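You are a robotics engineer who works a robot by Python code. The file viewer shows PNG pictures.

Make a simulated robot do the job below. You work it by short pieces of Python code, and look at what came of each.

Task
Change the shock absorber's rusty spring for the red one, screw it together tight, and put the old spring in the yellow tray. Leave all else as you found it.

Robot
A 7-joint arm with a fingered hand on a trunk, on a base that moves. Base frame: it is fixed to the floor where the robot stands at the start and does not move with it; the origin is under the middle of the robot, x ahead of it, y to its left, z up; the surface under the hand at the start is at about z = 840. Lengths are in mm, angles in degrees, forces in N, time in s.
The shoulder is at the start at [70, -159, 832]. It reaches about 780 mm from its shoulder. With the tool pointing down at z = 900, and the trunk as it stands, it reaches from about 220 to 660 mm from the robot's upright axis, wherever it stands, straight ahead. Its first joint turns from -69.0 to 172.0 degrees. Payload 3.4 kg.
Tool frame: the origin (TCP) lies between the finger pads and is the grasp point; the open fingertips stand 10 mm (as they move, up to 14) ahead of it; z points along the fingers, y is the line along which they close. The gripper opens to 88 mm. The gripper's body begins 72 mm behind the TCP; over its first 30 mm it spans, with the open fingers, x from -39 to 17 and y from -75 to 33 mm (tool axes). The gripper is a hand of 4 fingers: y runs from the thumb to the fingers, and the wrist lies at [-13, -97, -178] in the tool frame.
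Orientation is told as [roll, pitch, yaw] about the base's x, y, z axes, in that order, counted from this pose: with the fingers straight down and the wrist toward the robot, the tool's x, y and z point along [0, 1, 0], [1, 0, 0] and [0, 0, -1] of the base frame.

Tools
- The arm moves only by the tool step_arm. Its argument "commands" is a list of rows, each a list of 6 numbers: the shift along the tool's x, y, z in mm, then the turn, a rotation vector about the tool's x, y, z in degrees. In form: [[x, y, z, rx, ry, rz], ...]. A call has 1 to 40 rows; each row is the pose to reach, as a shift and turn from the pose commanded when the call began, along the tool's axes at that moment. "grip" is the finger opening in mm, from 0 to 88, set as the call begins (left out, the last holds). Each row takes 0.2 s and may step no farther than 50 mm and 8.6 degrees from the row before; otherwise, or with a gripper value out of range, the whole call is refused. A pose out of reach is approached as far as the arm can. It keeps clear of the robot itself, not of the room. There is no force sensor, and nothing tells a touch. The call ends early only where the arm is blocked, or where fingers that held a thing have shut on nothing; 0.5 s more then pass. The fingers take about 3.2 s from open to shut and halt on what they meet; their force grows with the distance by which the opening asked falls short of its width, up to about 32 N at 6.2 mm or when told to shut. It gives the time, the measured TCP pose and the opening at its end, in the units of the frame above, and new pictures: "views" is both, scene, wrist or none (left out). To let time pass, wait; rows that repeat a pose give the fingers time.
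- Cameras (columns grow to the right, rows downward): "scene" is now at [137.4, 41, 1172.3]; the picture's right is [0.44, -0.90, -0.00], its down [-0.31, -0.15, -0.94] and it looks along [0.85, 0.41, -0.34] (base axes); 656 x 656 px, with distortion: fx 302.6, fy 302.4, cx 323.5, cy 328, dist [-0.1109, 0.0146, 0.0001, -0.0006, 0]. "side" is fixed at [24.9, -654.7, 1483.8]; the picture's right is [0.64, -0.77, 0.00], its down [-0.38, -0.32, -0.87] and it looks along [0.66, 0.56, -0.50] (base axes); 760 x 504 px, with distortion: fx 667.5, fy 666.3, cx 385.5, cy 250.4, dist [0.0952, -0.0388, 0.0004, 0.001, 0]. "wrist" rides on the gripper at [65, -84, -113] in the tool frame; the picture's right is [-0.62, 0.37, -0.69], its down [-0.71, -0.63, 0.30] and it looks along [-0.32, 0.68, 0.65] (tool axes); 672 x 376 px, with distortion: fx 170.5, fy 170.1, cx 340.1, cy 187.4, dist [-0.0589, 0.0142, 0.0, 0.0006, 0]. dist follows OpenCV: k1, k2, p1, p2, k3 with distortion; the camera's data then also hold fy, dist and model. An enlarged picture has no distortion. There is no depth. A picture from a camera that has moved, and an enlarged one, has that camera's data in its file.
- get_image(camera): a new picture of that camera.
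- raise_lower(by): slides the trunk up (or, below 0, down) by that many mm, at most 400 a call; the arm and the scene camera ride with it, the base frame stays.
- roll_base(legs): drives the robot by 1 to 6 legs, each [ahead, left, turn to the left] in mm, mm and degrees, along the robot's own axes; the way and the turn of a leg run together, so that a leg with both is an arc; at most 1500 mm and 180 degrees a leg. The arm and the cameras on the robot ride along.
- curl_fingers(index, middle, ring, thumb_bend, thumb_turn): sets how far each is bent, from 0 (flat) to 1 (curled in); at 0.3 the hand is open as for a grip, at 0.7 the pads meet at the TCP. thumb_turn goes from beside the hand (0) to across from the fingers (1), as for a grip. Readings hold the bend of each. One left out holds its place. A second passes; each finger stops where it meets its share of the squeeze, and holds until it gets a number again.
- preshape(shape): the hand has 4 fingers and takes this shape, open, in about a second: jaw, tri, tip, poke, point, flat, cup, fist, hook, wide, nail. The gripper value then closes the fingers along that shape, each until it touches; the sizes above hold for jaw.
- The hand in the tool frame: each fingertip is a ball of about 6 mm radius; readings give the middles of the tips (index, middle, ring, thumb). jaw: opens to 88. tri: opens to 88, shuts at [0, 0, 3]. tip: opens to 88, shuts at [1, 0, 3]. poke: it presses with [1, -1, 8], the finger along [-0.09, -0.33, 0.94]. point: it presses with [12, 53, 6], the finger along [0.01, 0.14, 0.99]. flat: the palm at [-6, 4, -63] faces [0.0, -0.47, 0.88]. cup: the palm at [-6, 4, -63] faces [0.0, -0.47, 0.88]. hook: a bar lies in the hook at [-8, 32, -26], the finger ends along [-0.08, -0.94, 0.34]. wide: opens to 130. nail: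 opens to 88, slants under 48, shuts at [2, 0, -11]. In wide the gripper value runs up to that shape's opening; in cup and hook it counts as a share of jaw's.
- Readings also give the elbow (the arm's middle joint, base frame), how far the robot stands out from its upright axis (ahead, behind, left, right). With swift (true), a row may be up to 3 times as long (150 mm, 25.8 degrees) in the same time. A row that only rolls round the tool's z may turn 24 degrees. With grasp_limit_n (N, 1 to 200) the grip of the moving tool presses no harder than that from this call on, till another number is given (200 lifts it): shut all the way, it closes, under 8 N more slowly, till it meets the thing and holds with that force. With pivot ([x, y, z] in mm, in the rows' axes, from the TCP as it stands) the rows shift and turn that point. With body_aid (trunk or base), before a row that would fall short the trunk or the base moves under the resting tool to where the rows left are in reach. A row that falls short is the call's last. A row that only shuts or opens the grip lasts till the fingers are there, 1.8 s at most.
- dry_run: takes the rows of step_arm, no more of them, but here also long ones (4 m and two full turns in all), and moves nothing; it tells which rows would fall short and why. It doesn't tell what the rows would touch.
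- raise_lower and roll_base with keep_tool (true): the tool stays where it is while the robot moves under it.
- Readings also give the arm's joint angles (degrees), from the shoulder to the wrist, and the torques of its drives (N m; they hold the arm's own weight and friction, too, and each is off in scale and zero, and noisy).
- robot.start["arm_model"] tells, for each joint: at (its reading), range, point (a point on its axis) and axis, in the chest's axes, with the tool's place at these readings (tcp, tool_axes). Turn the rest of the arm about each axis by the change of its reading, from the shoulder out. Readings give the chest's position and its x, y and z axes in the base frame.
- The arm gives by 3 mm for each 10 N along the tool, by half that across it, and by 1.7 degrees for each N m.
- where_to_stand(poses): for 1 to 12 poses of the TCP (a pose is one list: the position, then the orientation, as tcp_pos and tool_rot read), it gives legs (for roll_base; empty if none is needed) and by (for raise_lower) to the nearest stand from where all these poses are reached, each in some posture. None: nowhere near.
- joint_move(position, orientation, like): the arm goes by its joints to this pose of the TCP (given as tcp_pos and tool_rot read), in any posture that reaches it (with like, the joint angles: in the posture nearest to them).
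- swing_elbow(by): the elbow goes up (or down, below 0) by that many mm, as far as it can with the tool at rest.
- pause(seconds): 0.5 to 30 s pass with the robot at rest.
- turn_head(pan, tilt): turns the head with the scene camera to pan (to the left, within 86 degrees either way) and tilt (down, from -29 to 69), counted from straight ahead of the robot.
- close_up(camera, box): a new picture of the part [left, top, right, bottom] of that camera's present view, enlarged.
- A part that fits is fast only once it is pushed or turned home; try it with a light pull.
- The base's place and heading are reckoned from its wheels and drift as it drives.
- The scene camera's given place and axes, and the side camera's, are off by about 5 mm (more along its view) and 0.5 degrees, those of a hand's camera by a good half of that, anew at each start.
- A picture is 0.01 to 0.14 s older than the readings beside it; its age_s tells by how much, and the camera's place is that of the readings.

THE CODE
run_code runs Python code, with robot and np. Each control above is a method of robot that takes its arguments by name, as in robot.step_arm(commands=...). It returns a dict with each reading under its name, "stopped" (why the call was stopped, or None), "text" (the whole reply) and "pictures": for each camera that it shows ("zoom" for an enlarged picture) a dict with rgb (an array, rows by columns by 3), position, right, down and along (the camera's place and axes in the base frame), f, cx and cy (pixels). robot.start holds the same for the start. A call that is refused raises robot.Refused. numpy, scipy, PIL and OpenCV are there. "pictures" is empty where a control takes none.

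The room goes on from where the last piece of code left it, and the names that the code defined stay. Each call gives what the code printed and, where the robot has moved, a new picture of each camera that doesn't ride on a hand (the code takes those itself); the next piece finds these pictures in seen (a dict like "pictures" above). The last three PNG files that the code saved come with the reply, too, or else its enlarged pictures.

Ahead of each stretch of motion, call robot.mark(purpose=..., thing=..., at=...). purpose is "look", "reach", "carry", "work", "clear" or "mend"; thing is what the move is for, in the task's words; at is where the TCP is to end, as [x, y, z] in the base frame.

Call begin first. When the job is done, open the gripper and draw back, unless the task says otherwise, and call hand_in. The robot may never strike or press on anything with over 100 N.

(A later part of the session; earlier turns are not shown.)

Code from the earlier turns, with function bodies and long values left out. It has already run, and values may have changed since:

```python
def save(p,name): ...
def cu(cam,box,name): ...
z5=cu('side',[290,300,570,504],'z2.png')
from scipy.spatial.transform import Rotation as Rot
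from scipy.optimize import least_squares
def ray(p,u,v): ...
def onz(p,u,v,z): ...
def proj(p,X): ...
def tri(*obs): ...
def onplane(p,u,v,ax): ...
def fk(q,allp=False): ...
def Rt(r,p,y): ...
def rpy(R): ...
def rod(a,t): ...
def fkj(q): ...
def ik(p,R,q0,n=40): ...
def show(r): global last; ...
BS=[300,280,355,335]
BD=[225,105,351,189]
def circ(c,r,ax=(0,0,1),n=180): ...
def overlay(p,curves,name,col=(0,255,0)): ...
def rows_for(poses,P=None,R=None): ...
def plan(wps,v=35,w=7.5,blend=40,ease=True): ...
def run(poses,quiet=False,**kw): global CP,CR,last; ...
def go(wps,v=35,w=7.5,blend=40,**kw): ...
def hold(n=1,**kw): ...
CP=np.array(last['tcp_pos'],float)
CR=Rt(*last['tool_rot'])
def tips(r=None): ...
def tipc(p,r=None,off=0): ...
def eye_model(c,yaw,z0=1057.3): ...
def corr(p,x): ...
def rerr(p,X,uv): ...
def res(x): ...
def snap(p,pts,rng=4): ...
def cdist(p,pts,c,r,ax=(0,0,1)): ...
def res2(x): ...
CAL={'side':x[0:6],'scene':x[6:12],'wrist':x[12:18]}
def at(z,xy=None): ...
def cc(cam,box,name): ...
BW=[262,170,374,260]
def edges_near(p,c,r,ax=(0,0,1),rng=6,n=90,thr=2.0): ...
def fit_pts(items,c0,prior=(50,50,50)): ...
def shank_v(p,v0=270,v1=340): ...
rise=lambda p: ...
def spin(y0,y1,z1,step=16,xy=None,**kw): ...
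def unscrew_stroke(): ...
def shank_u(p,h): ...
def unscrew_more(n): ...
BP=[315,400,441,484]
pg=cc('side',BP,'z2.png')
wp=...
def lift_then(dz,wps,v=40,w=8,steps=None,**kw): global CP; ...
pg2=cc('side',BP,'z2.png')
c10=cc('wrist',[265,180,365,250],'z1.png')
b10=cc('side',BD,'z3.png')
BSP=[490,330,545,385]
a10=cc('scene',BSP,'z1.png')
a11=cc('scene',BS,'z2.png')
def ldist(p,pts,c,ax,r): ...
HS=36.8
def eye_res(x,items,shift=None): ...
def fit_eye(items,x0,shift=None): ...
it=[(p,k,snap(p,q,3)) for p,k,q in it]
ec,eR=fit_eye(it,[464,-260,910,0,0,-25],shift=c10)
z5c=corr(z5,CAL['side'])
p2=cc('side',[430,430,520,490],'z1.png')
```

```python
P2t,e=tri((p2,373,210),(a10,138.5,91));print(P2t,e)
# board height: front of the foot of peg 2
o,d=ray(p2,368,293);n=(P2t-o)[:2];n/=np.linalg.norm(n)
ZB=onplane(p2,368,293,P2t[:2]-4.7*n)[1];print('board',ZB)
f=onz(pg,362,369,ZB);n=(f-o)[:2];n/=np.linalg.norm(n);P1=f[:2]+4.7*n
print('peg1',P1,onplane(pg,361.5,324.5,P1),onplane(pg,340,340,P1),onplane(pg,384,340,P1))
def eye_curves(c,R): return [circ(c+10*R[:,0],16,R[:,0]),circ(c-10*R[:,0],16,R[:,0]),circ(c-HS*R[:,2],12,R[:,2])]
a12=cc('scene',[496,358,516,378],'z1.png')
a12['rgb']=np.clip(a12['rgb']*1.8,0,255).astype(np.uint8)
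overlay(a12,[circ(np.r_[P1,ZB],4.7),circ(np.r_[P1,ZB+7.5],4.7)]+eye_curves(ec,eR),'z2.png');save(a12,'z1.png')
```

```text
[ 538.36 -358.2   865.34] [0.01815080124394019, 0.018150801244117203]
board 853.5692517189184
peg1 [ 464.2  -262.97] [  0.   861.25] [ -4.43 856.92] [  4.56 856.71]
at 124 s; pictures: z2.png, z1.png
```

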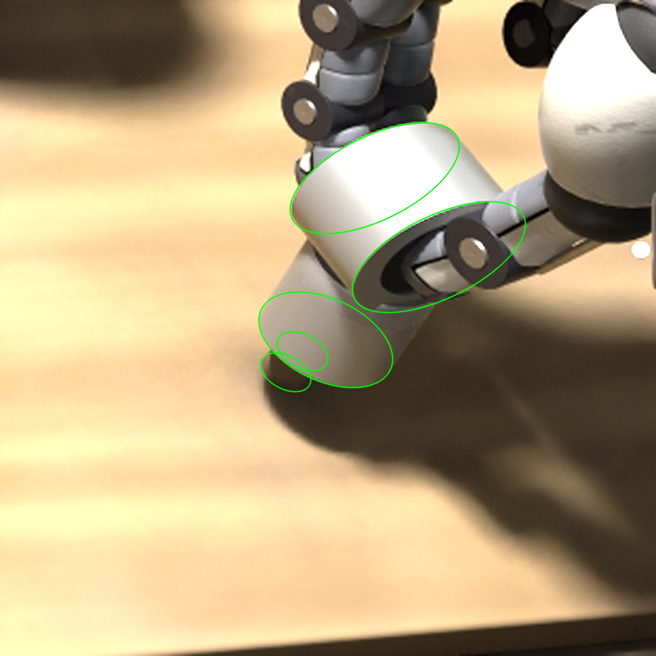

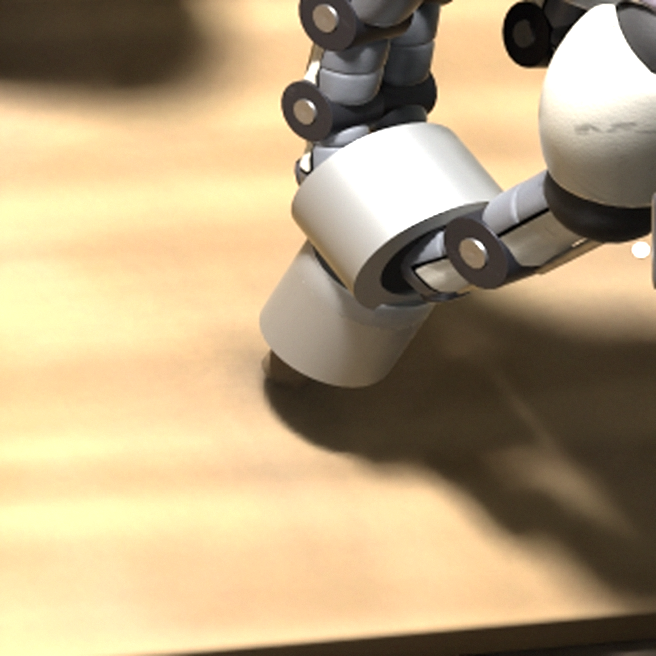

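```python
P1=np.array([463.9,-263.2])
def upright(zaxis):
    ax=np.cross(zaxis,[0,0,1.]);s=np.linalg.norm(ax)
    return Rot.from_rotvec(ax/max(s,1e-9)*np.arcsin(s)).as_matrix()
def moved(pt,target,dR):
    """commanded pose that takes the held point pt to target with the extra turn dR"""
    T=np.array(last['tcp_pos']);return CP+(np.array(target)+dR@(T-pt)-T),dR@CR
def held(pt,R,r0):
    """carry a pose measured at reading r0 to the present reading"""
    dR=Rt(*last['tool_rot'])@Rt(*r0['tool_rot']).T
    return np.array(last['tcp_pos'])+dR@(pt-np.array(r0['tcp_pos'])),dR@R
def auto_eye(pics,c,R,shift=None,rngs=(8,4)):
    x=np.r_[c,Rot.from_matrix(R).as_euler('zxy',degrees=True)[[1,2,0]],0,0,0]
    for rng in rngs:
        R=Rot.from_euler('zxy',[x[5],x[3],x[4]],degrees=True).as_matrix();items=[]
        for p in pics:
            c=x[:3]+(x[6:9] if p is shift else 0)
            for k,cc_,r,ax in (('near',c-10*R[:,0],16,R[:,0]),('far',c+10*R[:,0],16,R[:,0]),('bot',c-HS*R[:,2],12,R[:,2])):
                pts=edges_near(p,cc_,r,ax,rng,48,2.5)
                if len(pts):items.append((p,k,pts))
        s=least_squares(lambda x:np.r_[eye_res(x,items,shift),x[6:9]/1.0],x,loss='cauchy',max_nfev=25);x=s.x
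    R=Rot.from_euler('zxy',[x[5],x[3],x[4]],degrees=True).as_matrix()
    print('eye c',x[:3],'tilt xy,yaw',x[3:6],'wrist shift',x[6:],'bottom',x[:3]-HS*R[:,2],'inliers',int((abs(s.fun)<1.5).sum()),len(s.fun))
    return x[:3],R,x[6:]
r0=dict(last)
go([moved(ec-HS*eR[:,2],np.r_[P1,864],upright(eR[:,2]))],v=6,w=2)
pg3=cc('side',BP,'z2.png');a13=cc('scene',BSP,'z3.png');c13=cc('wrist',[265,180,365,250],'z1.png')
g=held(ec,eR,r0);print('pred',g[0]-HS*g[1][:,2])
ec,eR,sh=auto_eye([pg3,a13,c13],*g,shift=c13);r0=dict(last)
overlay(pg3,eye_curves(ec,eR)+[circ(np.r_[P1,(ec-HS*eR[:,2])[2]],12)],'z2.png');overlay(a13,eye_curves(ec,eR),'z3.png');overlay(c13,eye_curves(ec+sh,eR),'z1.png')
```

```text
t 124.8 stop None tcp [465.1, -266.1, 902.3] rot [0.4, -3.8, -24.7] w 12.0 
  q [146.5, 132.0, 69.7, 69.5, -108.4, -66.2, -36.8] tau [0.35, -15.29, 4.8, 2.4, 0.4, 0.53, -0.09] 
  tips [[7.7, 13.0, 2.7], [-8.0, 12.5, 2.5], [-22.0, -3.2, -55.3], [-0.6, -11.4, 2.3]] bend [0.65, 0.65, 1.0, 0.65, 1.0] trunk [-810.0, 30.0] base [240.5, 416.1, 0.6]
  cmd [ 464.76 -267.34  901.81] [  0.16  -3.84 -25.01] err [0.34 1.24 0.49]
pred [ 465.22 -264.51  863.08]
eye c [ 465.07 -264.41  899.88] tilt xy,yaw [ -0.15  -0.22 -24.72] wrist shift [-0. -0. -0.] bottom [ 465.22 -264.51  863.08] inliers 71 239
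at 125 s; pictures: scene, side, z2.png, z3.png, z1.png
```

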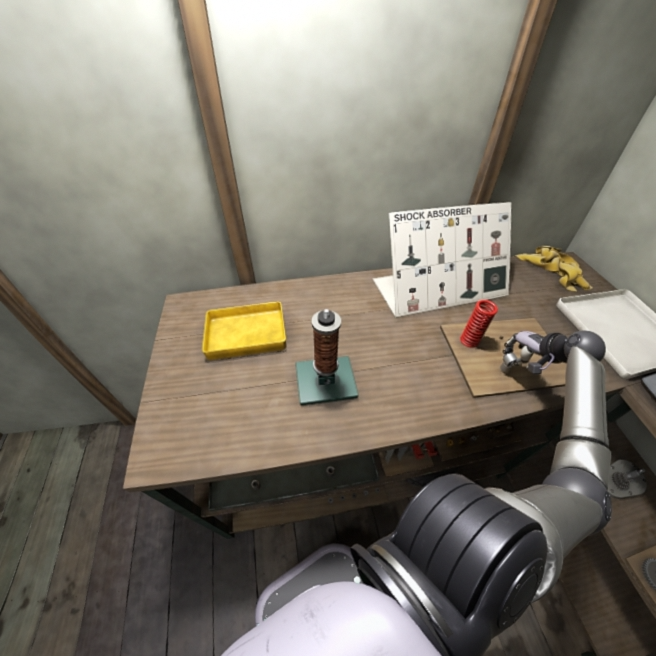

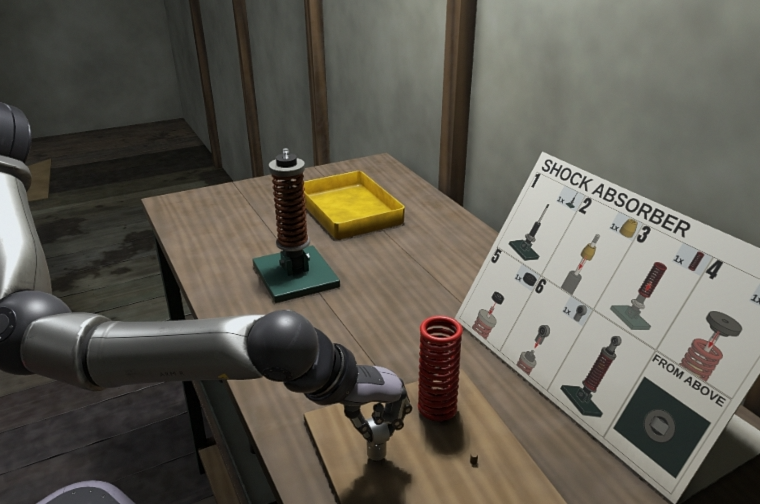

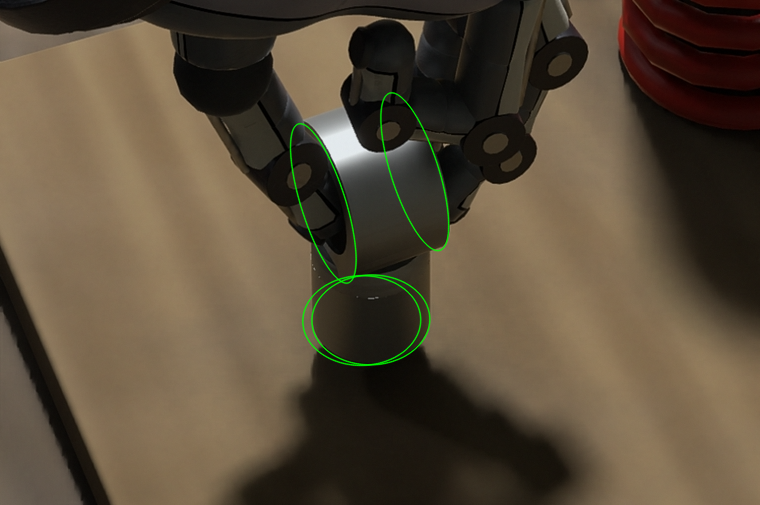

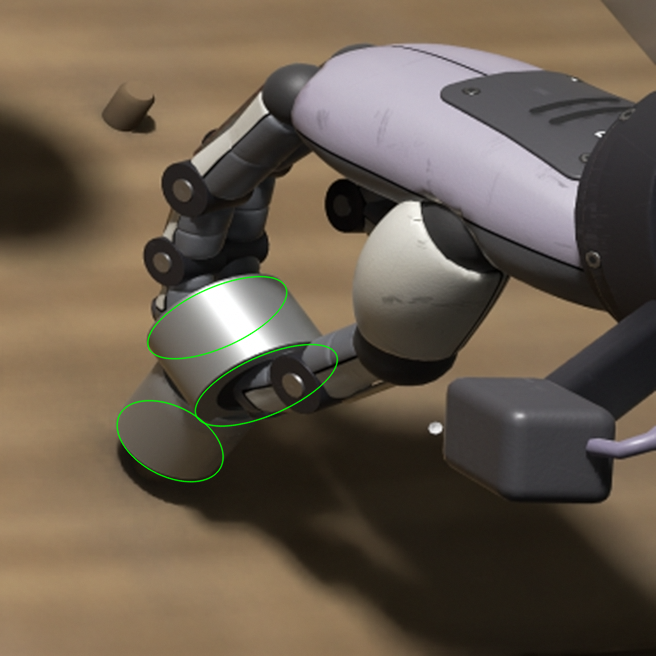

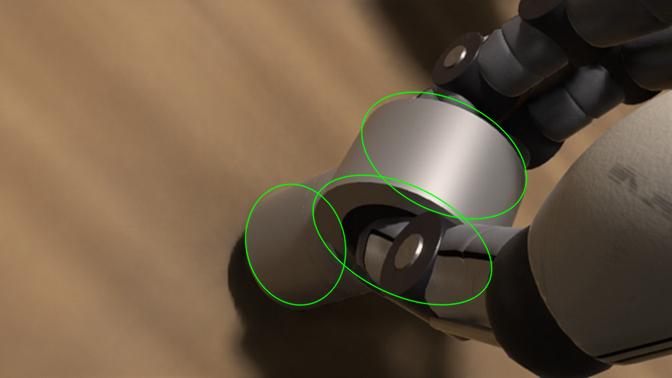

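```python
def lsq(f,x0,**kw):
    x0=np.array(x0,float)
    def jac(d):
        f0=f(x0+d);return np.stack([(f(x0+d+e*0.02)-f0)/0.02 for e in np.eye(len(x0))],1)
    s=least_squares(lambda d:f(x0+d),np.zeros(len(x0)),jac=jac,**kw);s.x=s.x+x0;return s
def auto_eye(pics,c,R,shift=None,rngs=(8,4),sh0=(0,0,0)):
    x=np.r_[c,Rot.from_matrix(R).as_euler('zxy',degrees=True)[[1,2,0]],sh0]
    for rng in rngs:
        R=Rot.from_euler('zxy',[x[5],x[3],x[4]],degrees=True).as_matrix();items=[]
        for p in pics:
            c=x[:3]+(x[6:9] if p is shift else 0)
            for k,cc_,r,ax in (('near',c-10*R[:,0],16,R[:,0]),('far',c+10*R[:,0],16,R[:,0]),('bot',c-HS*R[:,2],12,R[:,2])):
                pts=edges_near(p,cc_,r,ax,rng,48,2.5)
                if len(pts):items.append((p,k,pts))
        s=lsq(lambda x:np.r_[eye_res(x,items,shift),x[6:9]/1.5],x,loss='cauchy',f_scale=rng/4,max_nfev=25);x=s.x
    R=Rot.from_euler('zxy',[x[5],x[3],x[4]],degrees=True).as_matrix()
    print('eye c',x[:3],'tilt xy,yaw',x[3:6],'wrist shift',x[6:],'bottom',x[:3]-HS*R[:,2],'inliers',int((abs(s.fun)<1.5).sum()),len(s.fun))
    return x[:3],R,x[6:]
ec,eR,sh=auto_eye([pg3,a13,c13],*g,shift=c13,sh0=(-1.1,-.5,-1.1))
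m=ec-HS*eR[:,2];d=np.r_[P1-m[:2],0];print(d)
assert np.linalg.norm(d)<3
dz=m[2]-853.2
run([(CP+d*f+[0,0,-dz*t],CR) for f,t in [(.6,0),(1,.04),(1,.15),(1,.35),(1,.6),(1,.85),(1,1)]])
pg3=cc('side',BP,'z2.png');a13=cc('scene',BSP,'z3.png');c13=cc('wrist',[265,180,365,250],'z1.png')
g=held(ec,eR,r0);print('pred',g[0]-HS*g[1][:,2])
ec,eR,sh=auto_eye([pg3,a13,c13],*g,shift=c13,sh0=sh);r0=dict(last)
```

```text
eye c [ 465.54 -264.4   900.23] tilt xy,yaw [ -0.17  -0.01 -24.85] wrist shift [-1.2  -0.63 -0.91] bottom [ 465.55 -264.51  863.43] inliers 222 293
[-1.65  1.31  0.  ]
t 126.5 stop None tcp [462.8, -265.3, 890.5] rot [0.4, -3.8, -24.7] w 12.0 
  q [146.6, 132.6, 68.9, 68.9, -107.9, -65.1, -37.7] tau [-0.02, -15.23, 4.49, 2.21, 0.29, 0.53, -0.09] 
  tips [[7.7, 13.0, 2.7], [-8.0, 12.5, 2.5], [-22.0, -3.2, -55.3], [-0.6, -11.4, 2.3]] bend [0.65, 0.65, 1.0, 0.65, 1.0] trunk [-810.0, 30.0] base [240.5, 416.1, 0.6]
  cmd [ 463.11 -266.03  891.59] [  0.16  -3.84 -25.01] err [-0.31  0.73 -1.09]
pred [ 463.25 -263.71  851.63]
eye c [ 463.14 -263.7   890.86] tilt xy,yaw [  0.53  -0.56 -24.82] wrist shift [-1.83 -0.71 -1.99] bottom [ 463.49 -263.36  854.06] inliers 218 296
at 127 s; pictures: scene, side, z2.png, z3.png, z1.png
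```

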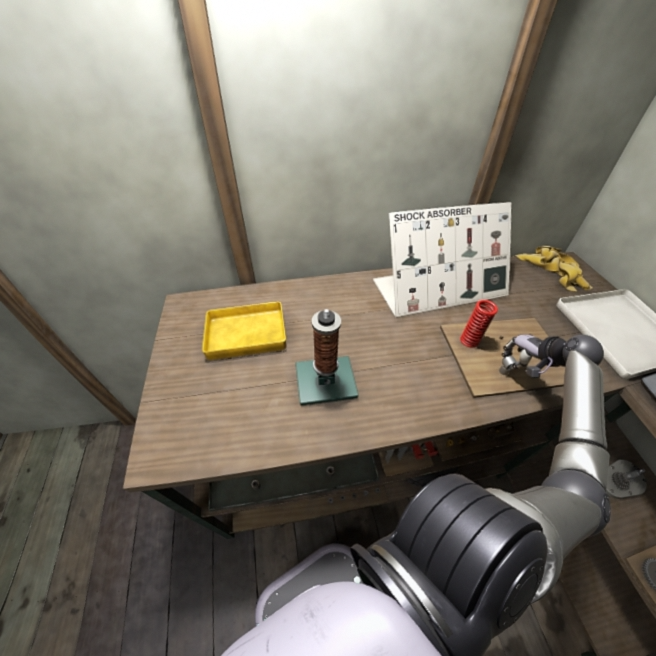

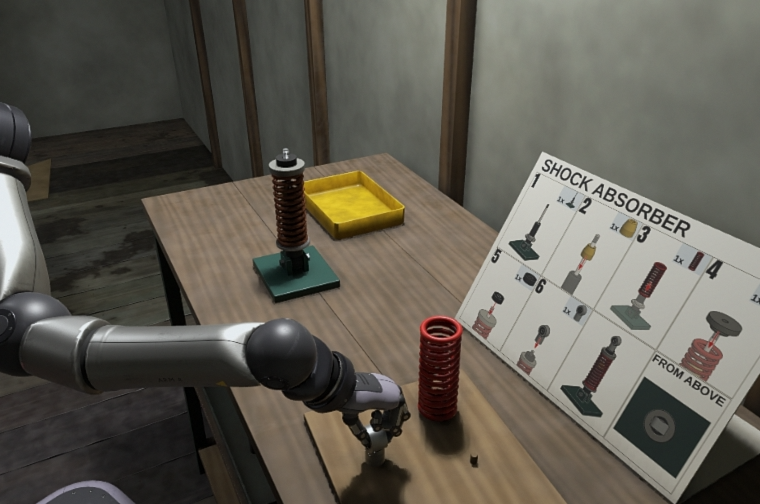

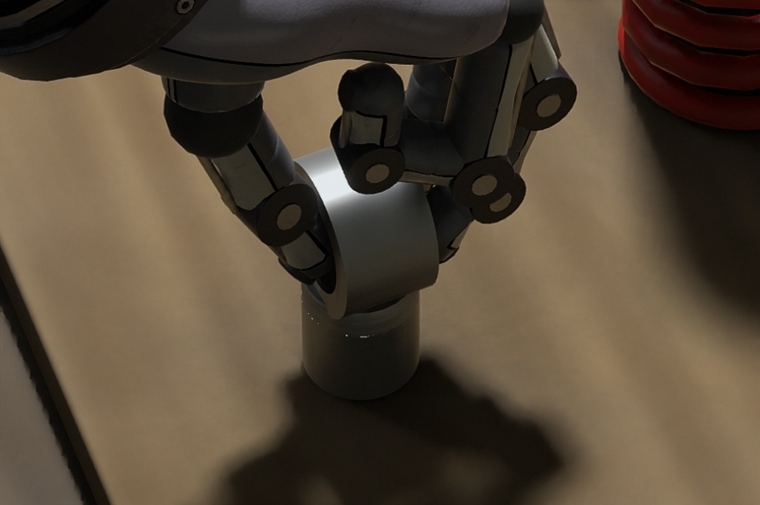

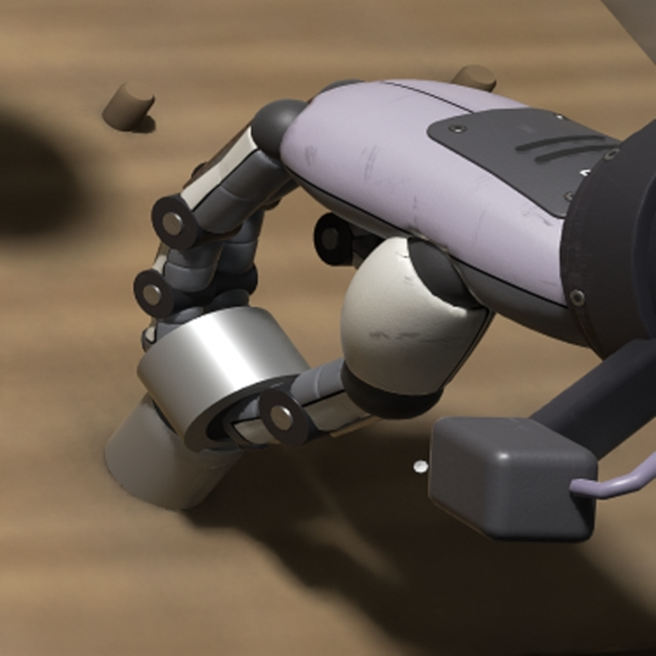

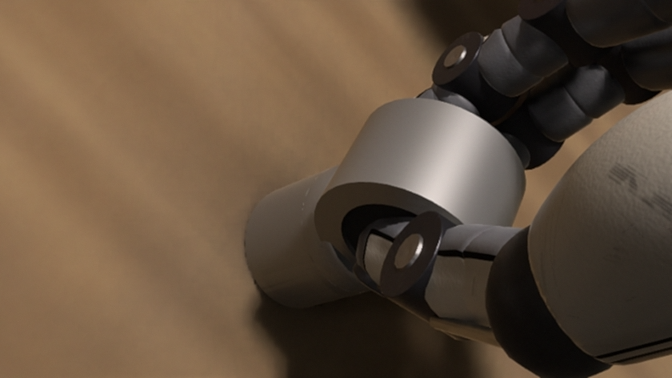

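```python
EYE_POSE=(CP.copy(),CR.copy(),dict(last))
robot.mark(purpose='clear',thing="shock absorber's top eye",at=[463,-266,950])
hold(1,grip=54)
pg3=cc('side',BP,'z2.png')
ab=cc('scene',[285,345,375,415],'z3.png');bb=cc('side',[240,235,355,311],'z1.png')
```

```text
t 128.1 stop None tcp [462.6, -264.6, 891.1] rot [0.4, -3.8, -24.7] w 54.5 
  q [146.5, 132.7, 68.8, 69.1, -107.9, -65.0, -37.6] tau [-0.4, -14.73, 4.57, 2.27, 0.26, 0.37, -0.06] 
  tips [[7.3, 32.9, 3.5], [-7.1, 32.8, 2.9], [-21.5, -5.6, -46.6], [0.1, -33.9, 2.8]] bend [0.45, 0.46, 0.95, 0.45, 1.0] trunk [-810.0, 30.0] base [240.5, 416.0, 0.6]
  cmd [ 463.11 -266.03  891.59] [  0.16  -3.84 -25.01] err [-0.51  1.43 -0.49]
at 128 s; pictures: scene, side, z2.png, z3.png, z1.png
```

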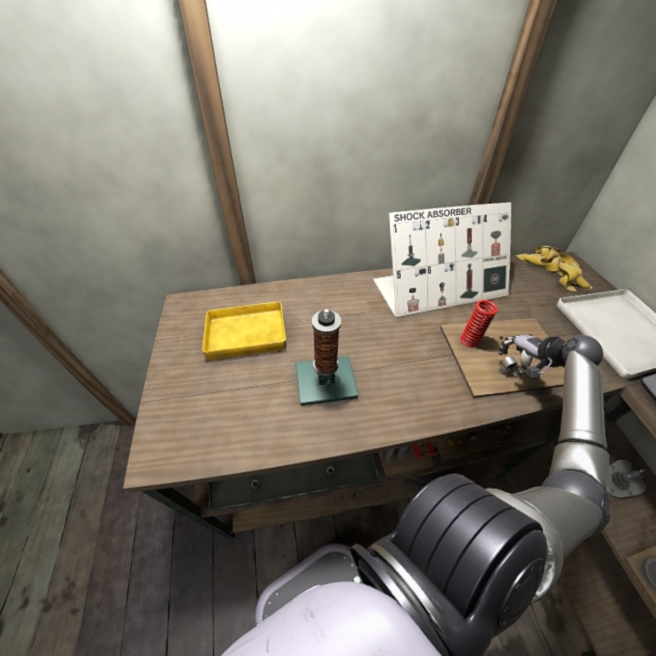

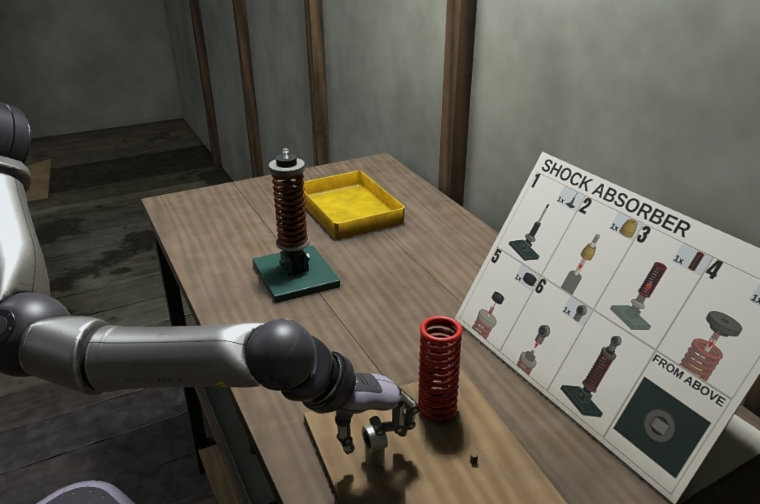

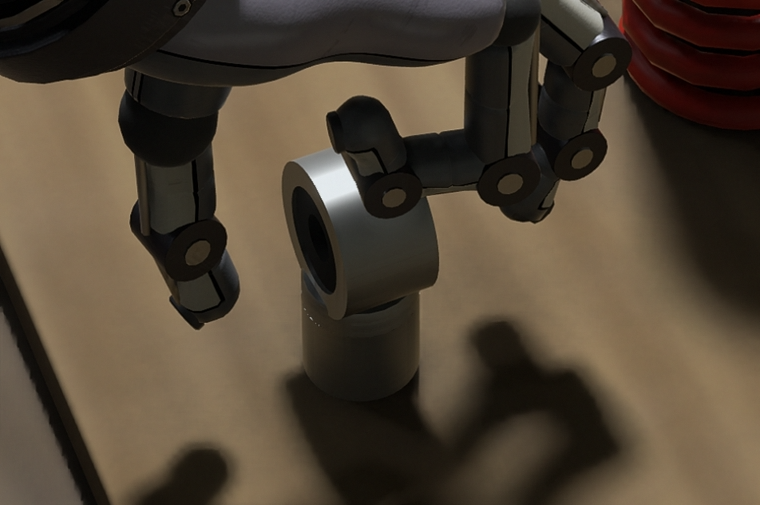

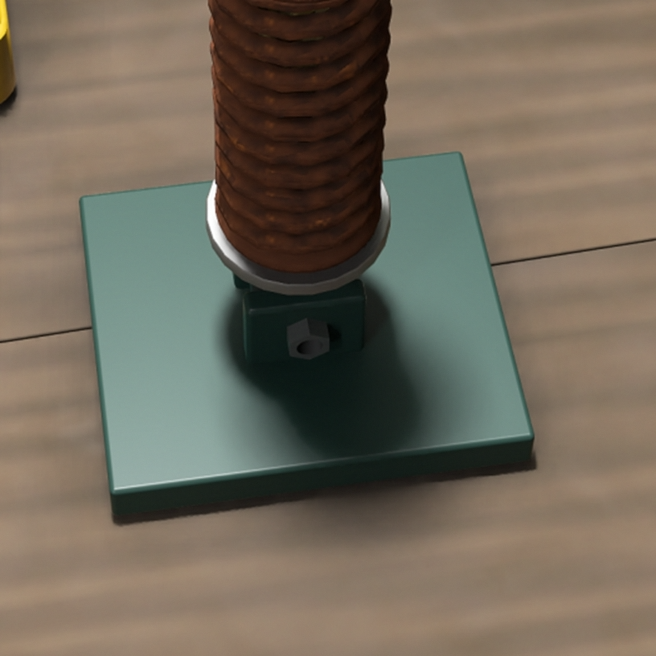

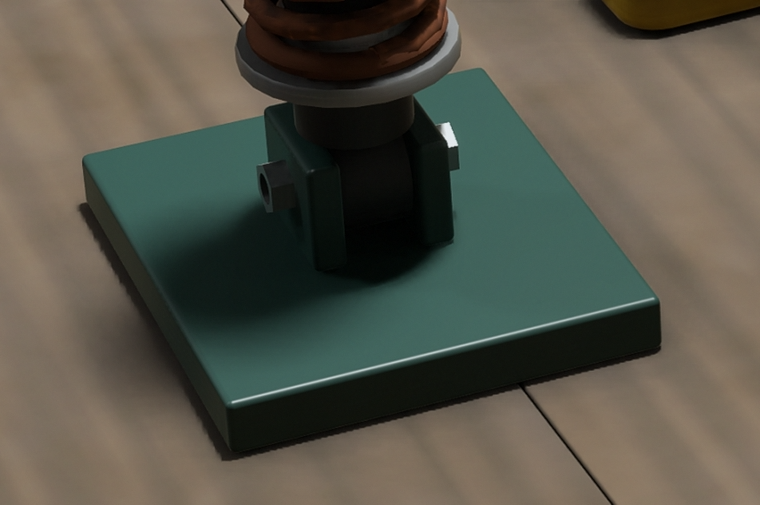

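```python
print('base top',tri((ab,533,437),(bb,229,405)),'bottom',tri((ab,532,459),(bb,232,452)))
for z in (840,842,844):
    A=onz(ab,0,341,z);B=onz(ab,655,239.5,z);C=onz(bb,570,448,z);n=np.cross(B-A,[0,0,1]);print(z,(C-A)@n/np.linalg.norm(n))
AXS=np.array([703.9,135.1])
robot.mark(purpose='reach',thing="shock absorber's black washer",at=[704,135,1073])
YW=20
go([(CP+[0,0,70],CR),(np.r_[540,-130,1110],Rt(0,0,-10)),(at(1135),Rt(0,0,YW)),(at(1082),Rt(0,0,YW))],v=42,w=8)
b8=cc('side',BD,'z2.png');a8=cc('scene',[298,285,353,340],'z3.png');c8=cc('wrist',BW,'z1.png')
overlay(b8,tipc(b8),'z2.png');overlay(a8,tipc(a8),'z3.png');overlay(c8,tipc(c8)+[circ(at(1073.2),17),circ(at(1087.3),3.6)],'z1.png')
```

```text
base top (array([621.6 ,  97.55, 857.12]), [0.0233215000424837, 0.02332150004252886]) bottom (array([620.83,  97.04, 843.34]), [0.19427900452404015, 0.1942790045238972])
840 0.42483388039942865
842 0.16160135998726485
844 -0.10163116042472795
t 132.4 stop None tcp [704.9, 134.6, 1083.4] rot [0.1, 0.1, 19.8] w 54.3 
  q [132.7, 86.2, 60.2, 114.6, -88.5, -64.2, 10.1] tau [5.88, -7.7, 6.19, -0.9, -0.04, 0.45, -0.06] 
  tips [[7.3, 32.9, 3.5], [-7.1, 32.8, 2.9], [-21.5, -5.9, -46.0], [0.1, -33.9, 2.8]] bend [0.45, 0.46, 0.95, 0.45, 1.0] trunk [-810.0, 30.0] base [240.5, 416.1, 0.6]
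  cmd [ 703.9  135.1 1082. ] [ 0.  0. 20.] err [ 1.  -0.5  1.4]
at 132 s; pictures: scene, side, z2.png, z3.png, z1.png
```

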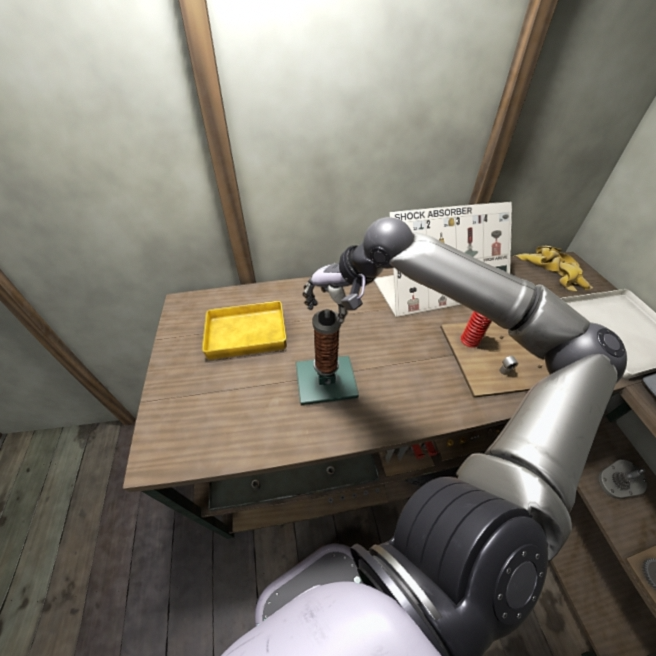

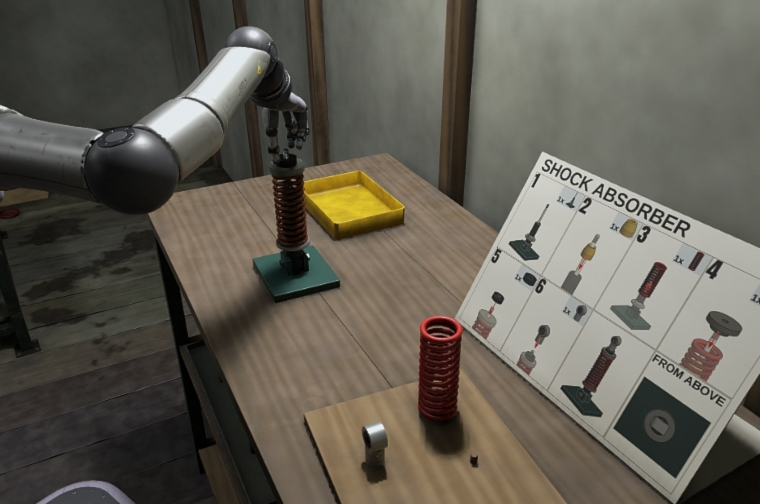

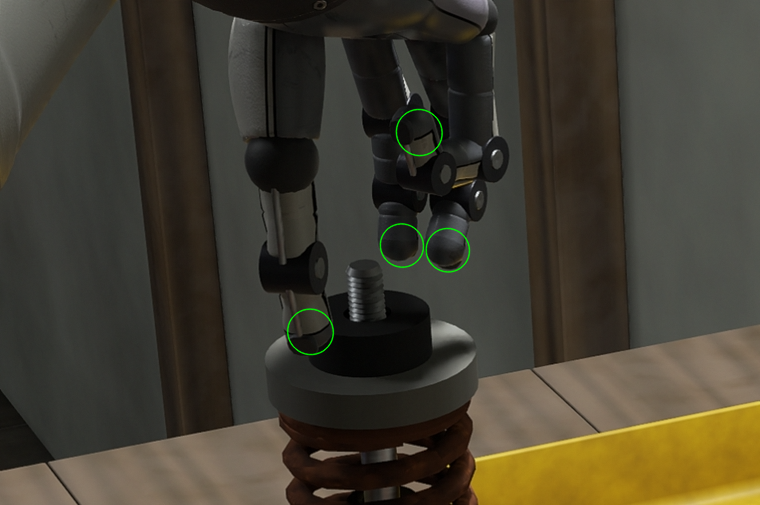

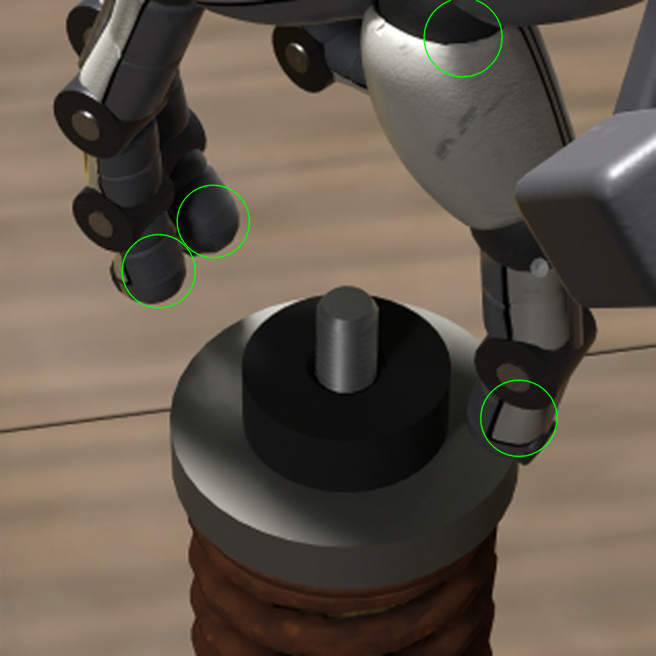

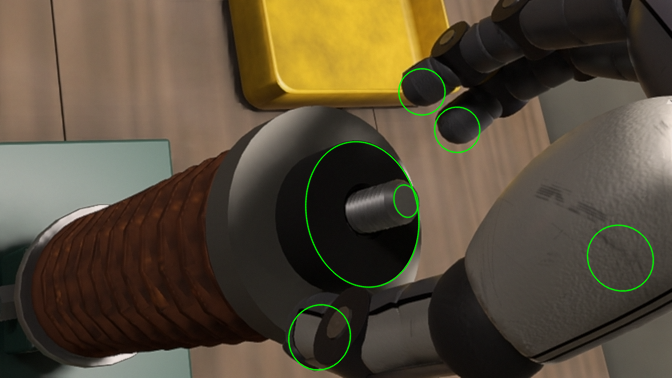

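```python
ZT=843.3
go([(at(1071.2,[703.4,134.6]),Rt(0,0,YW))],v=8,quiet=True)
hold(1,grip=0,grasp_limit_n=9)
BS2=[298,285,353,340]
b8=cc('side',BD,'z2.png');a8=cc('scene',BS2,'z3.png');c8=cc('wrist',BW,'z1.png');WG=dict(last);cW=c8
```

```text
t 136.7 stop None tcp [703.3, 134.9, 1070.5] rot [0.1, 0.1, 19.8] w 26.2 
  q [131.8, 87.3, 59.2, 115.6, -89.8, -62.7, 10.3] tau [5.81, -8.66, 6.31, -0.78, 0.01, 0.4, -0.04] 
  tips [[8.3, 17.8, 3.3], [-6.9, 18.6, 2.6], [-21.3, -4.8, -52.8], [0.1, -21.2, 1.2]] bend [0.59, 0.58, 0.99, 0.57, 1.0] trunk [-810.0, 30.0] base [240.5, 416.1, 0.6]
  cmd [ 703.4  134.6 1071.2] [ 0.  0. 20.] err [-0.1  0.3 -0.7]
at 137 s; pictures: scene, side, z2.png, z3.png, z1.png
```

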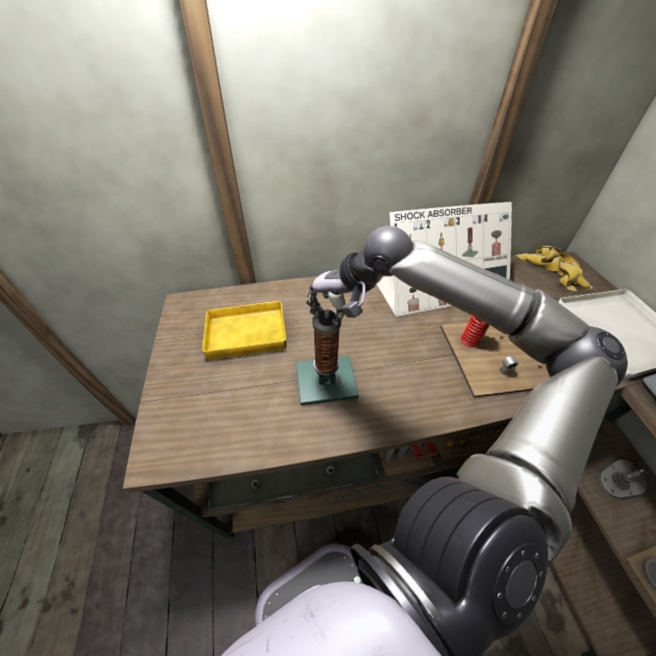

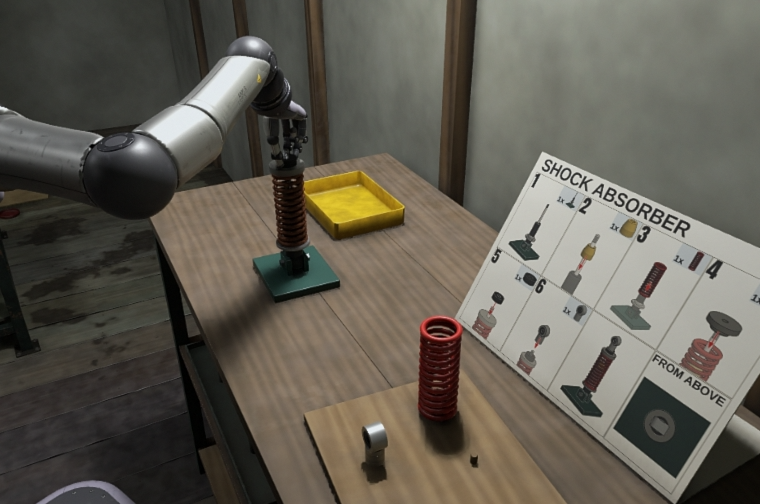

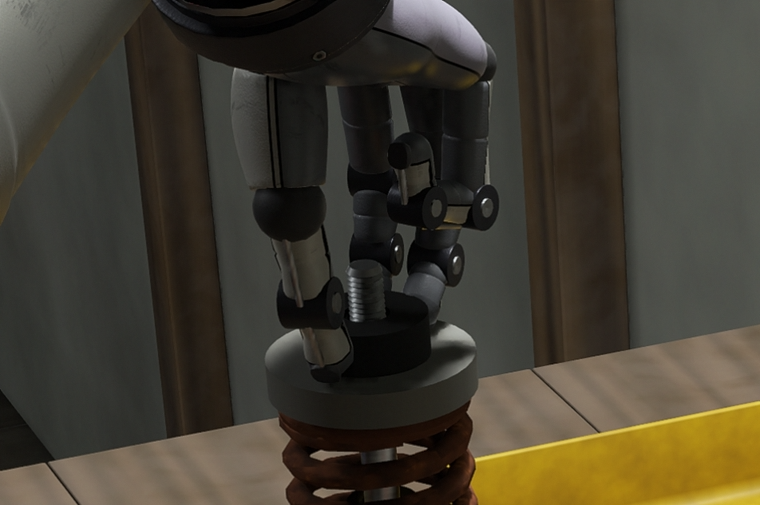

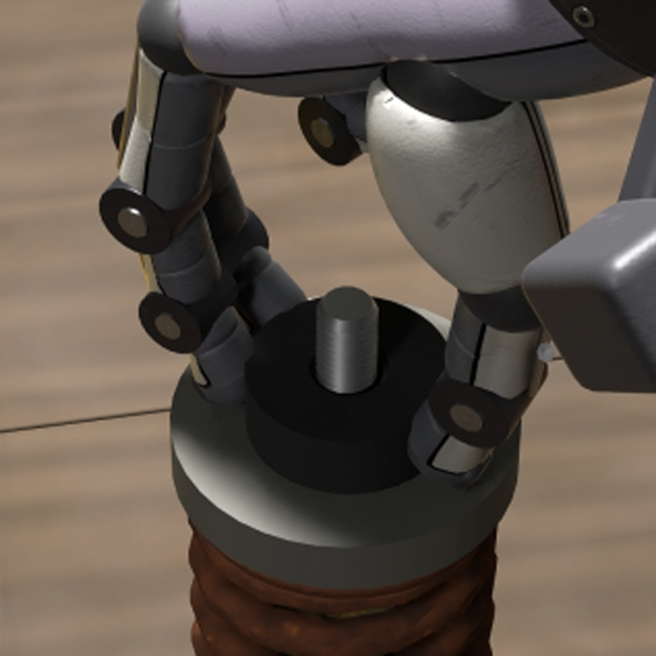

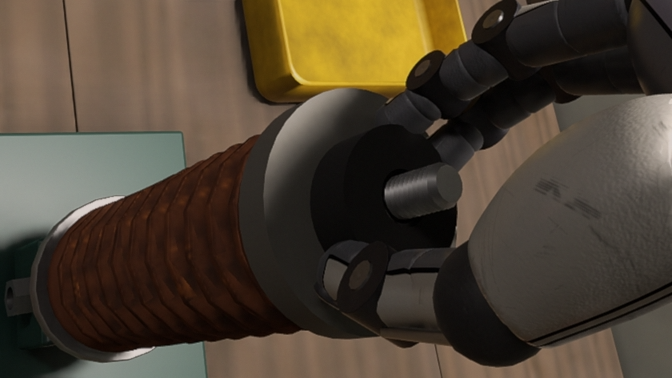

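```python
WS=np.array([530.,-40.])
robot.mark(purpose='carry',thing="shock absorber's black washer",at=[530,-40,853])
lift_then(30,[(at(1118,CP[:2]),CR),(np.r_[640,70,1118],Rt(0,0,YW)),(np.r_[WS,930],Rt(0,0,10)),(np.r_[WS,859],Rt(0,0,10))],steps=8)
c8=cc('wrist',BW,'z1.png')
def box(cam,X,w,h=None):
    p=robot.get_image(camera=cam)['pictures'][cam];u,v=proj(corr(p,CAL[cam]),X)[0];H,W=p['rgb'].shape[:2];h=h or w*H/W
    l=int(np.clip(u-w/2,0,W-w));t=int(np.clip(v-h/2,0,H-h));return [l,t,l+int(w),t+int(h)]
b8=cc('side',box('side',np.r_[WS,860],126),'z2.png');a8=cc('scene',box('scene',np.r_[WS,860],55),'z3.png')
```

```text
t 141.6 stop None tcp [530.0, -37.6, 856.8] rot [0.3, -0.3, 9.8] w 26.1 
  q [122.2, 135.0, 51.7, 108.8, -95.5, -52.2, -34.2] tau [0.12, -8.0, 5.48, 1.13, 0.15, 0.41, -0.02] 
  tips [[8.3, 17.8, 3.3], [-6.9, 18.6, 2.6], [-21.4, -4.2, -55.7], [0.3, -21.7, 2.0]] bend [0.59, 0.58, 1.0, 0.57, 1.0] trunk [-810.0, 30.0] base [240.5, 416.1, 0.6]
  cmd [530. -40. 859.] [ 0.  0. 10.] err [ 0.   2.4 -2.2]
at 142 s; pictures: scene, side, z1.png, z2.png, z3.png
```

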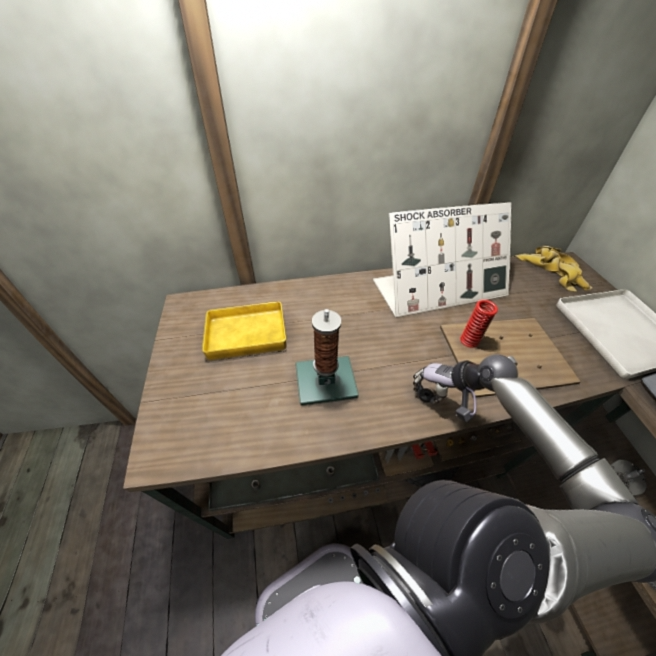

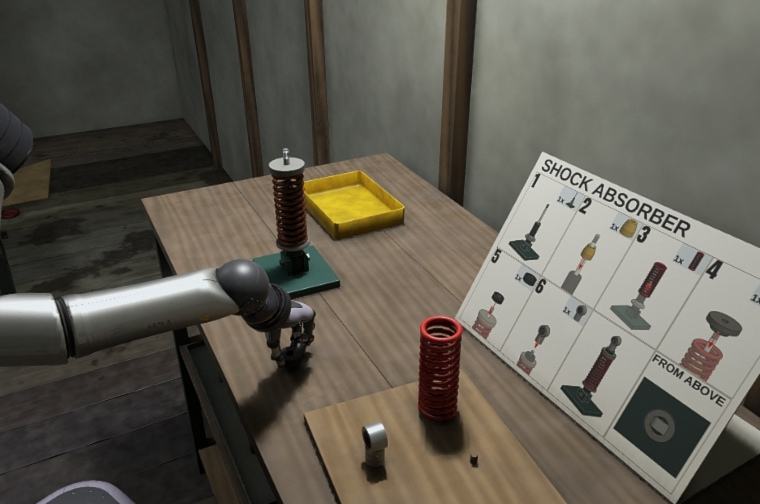

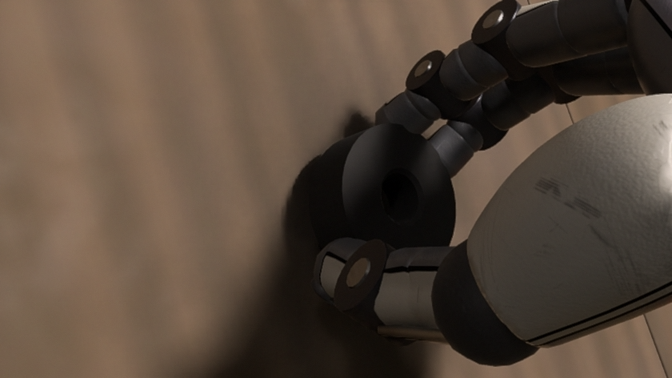

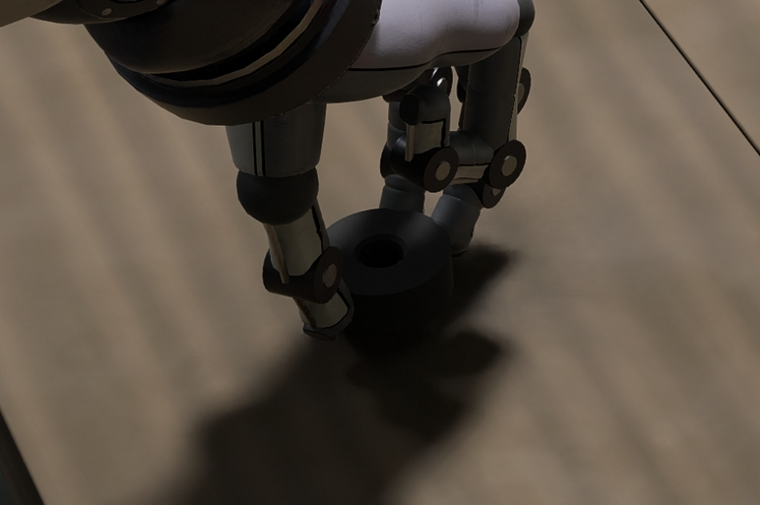

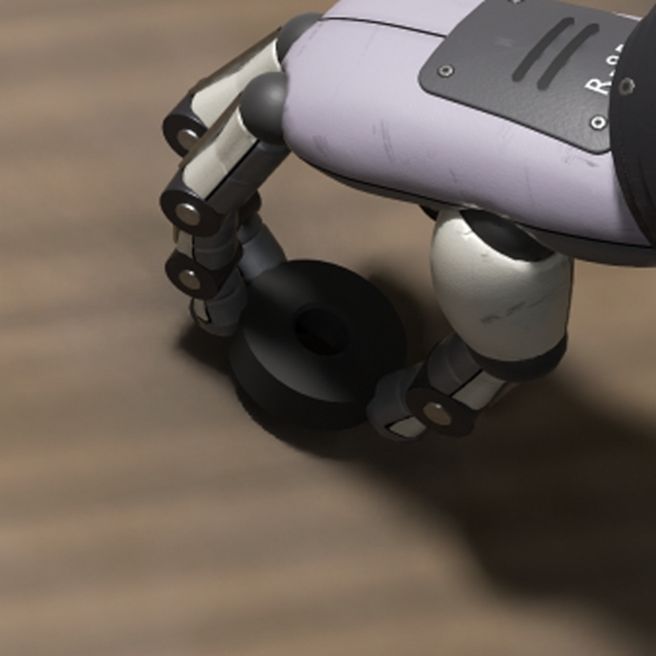

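```python
X,e=tri((b8,380,251),(a8,321,329));print(X,e)
dz=X[2]-(ZT+12);assert 1<dz<8
go([(CP-[0,0,dz+0.7],CR)],v=4)
WP=(CP.copy(),CR.copy(),dict(last))
robot.mark(purpose='clear',thing="shock absorber's black washer",at=[530,-40,910])
hold(1,grip=50,quiet=True)
robot.mark(purpose='reach',thing="shock absorber's upper spring seat",at=[704,135,1059])
go([(CP+[0,0,70],CR),(np.r_[620,50,1115],Rt(0,0,YW)),(at(1130,[703.4,134.6]),Rt(0,0,YW)),(at(1059.3,[703.4,134.6]),Rt(0,0,YW))],v=40,w=8,grip=78)
b8=cc('side',BD,'z2.png');a8=cc('scene',BS2,'z3.png');c8=cc('wrist',BW,'z1.png')
overlay(b8,tipc(b8),'z2.png');overlay(a8,tipc(a8),'z3.png');overlay(c8,tipc(c8)+[circ(at(1061.3),29),circ(at(1087.3),3.6)],'z1.png')
```

```text
[531.43 -38.43 860.39] [0.30382154799018046, 0.30382154799009514]
t 142.8 stop None tcp [529.8, -40.0, 853.3] rot [0.3, -0.3, 9.8] w 26.1 
  q [122.2, 135.1, 51.0, 108.4, -95.5, -51.6, -34.8] tau [0.05, -7.91, 5.5, 1.08, 0.2, 0.45, -0.06] 
  tips [[8.3, 17.8, 3.3], [-6.9, 18.6, 2.6], [-21.4, -4.2, -55.7], [-0.1, -21.5, 1.8]] bend [0.59, 0.58, 1.0, 0.57, 1.0] trunk [-810.0, 30.0] base [240.5, 416.1, 0.6]
  cmd [530.   -40.   853.21] [ 0.  0. 10.] err [-0.2   0.    0.09]
t 148.0 stop None tcp [704.8, 135.8, 1058.1] rot [0.0, -0.1, 20.0] w 80.5 
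  q [117.3, 87.8, 71.5, 115.8, -91.5, -60.9, 10.0] tau [5.63, -4.95, 6.28, -0.68, -0.03, 0.44, -0.06] 
  tips [[7.7, 44.4, 3.8], [-7.7, 44.8, 4.0], [-21.0, -6.1, -47.7], [0.4, -46.0, 2.5]] bend [0.33, 0.35, 0.95, 0.33, 0.98] trunk [-810.0, 30.0] base [240.5, 416.1, 0.6]
  cmd [ 703.4  134.6 1059.3] [ 0.  0. 20.] err [ 1.4  1.2 -1.2]
at 148 s; pictures: scene, side, z2.png, z3.png, z1.png
```

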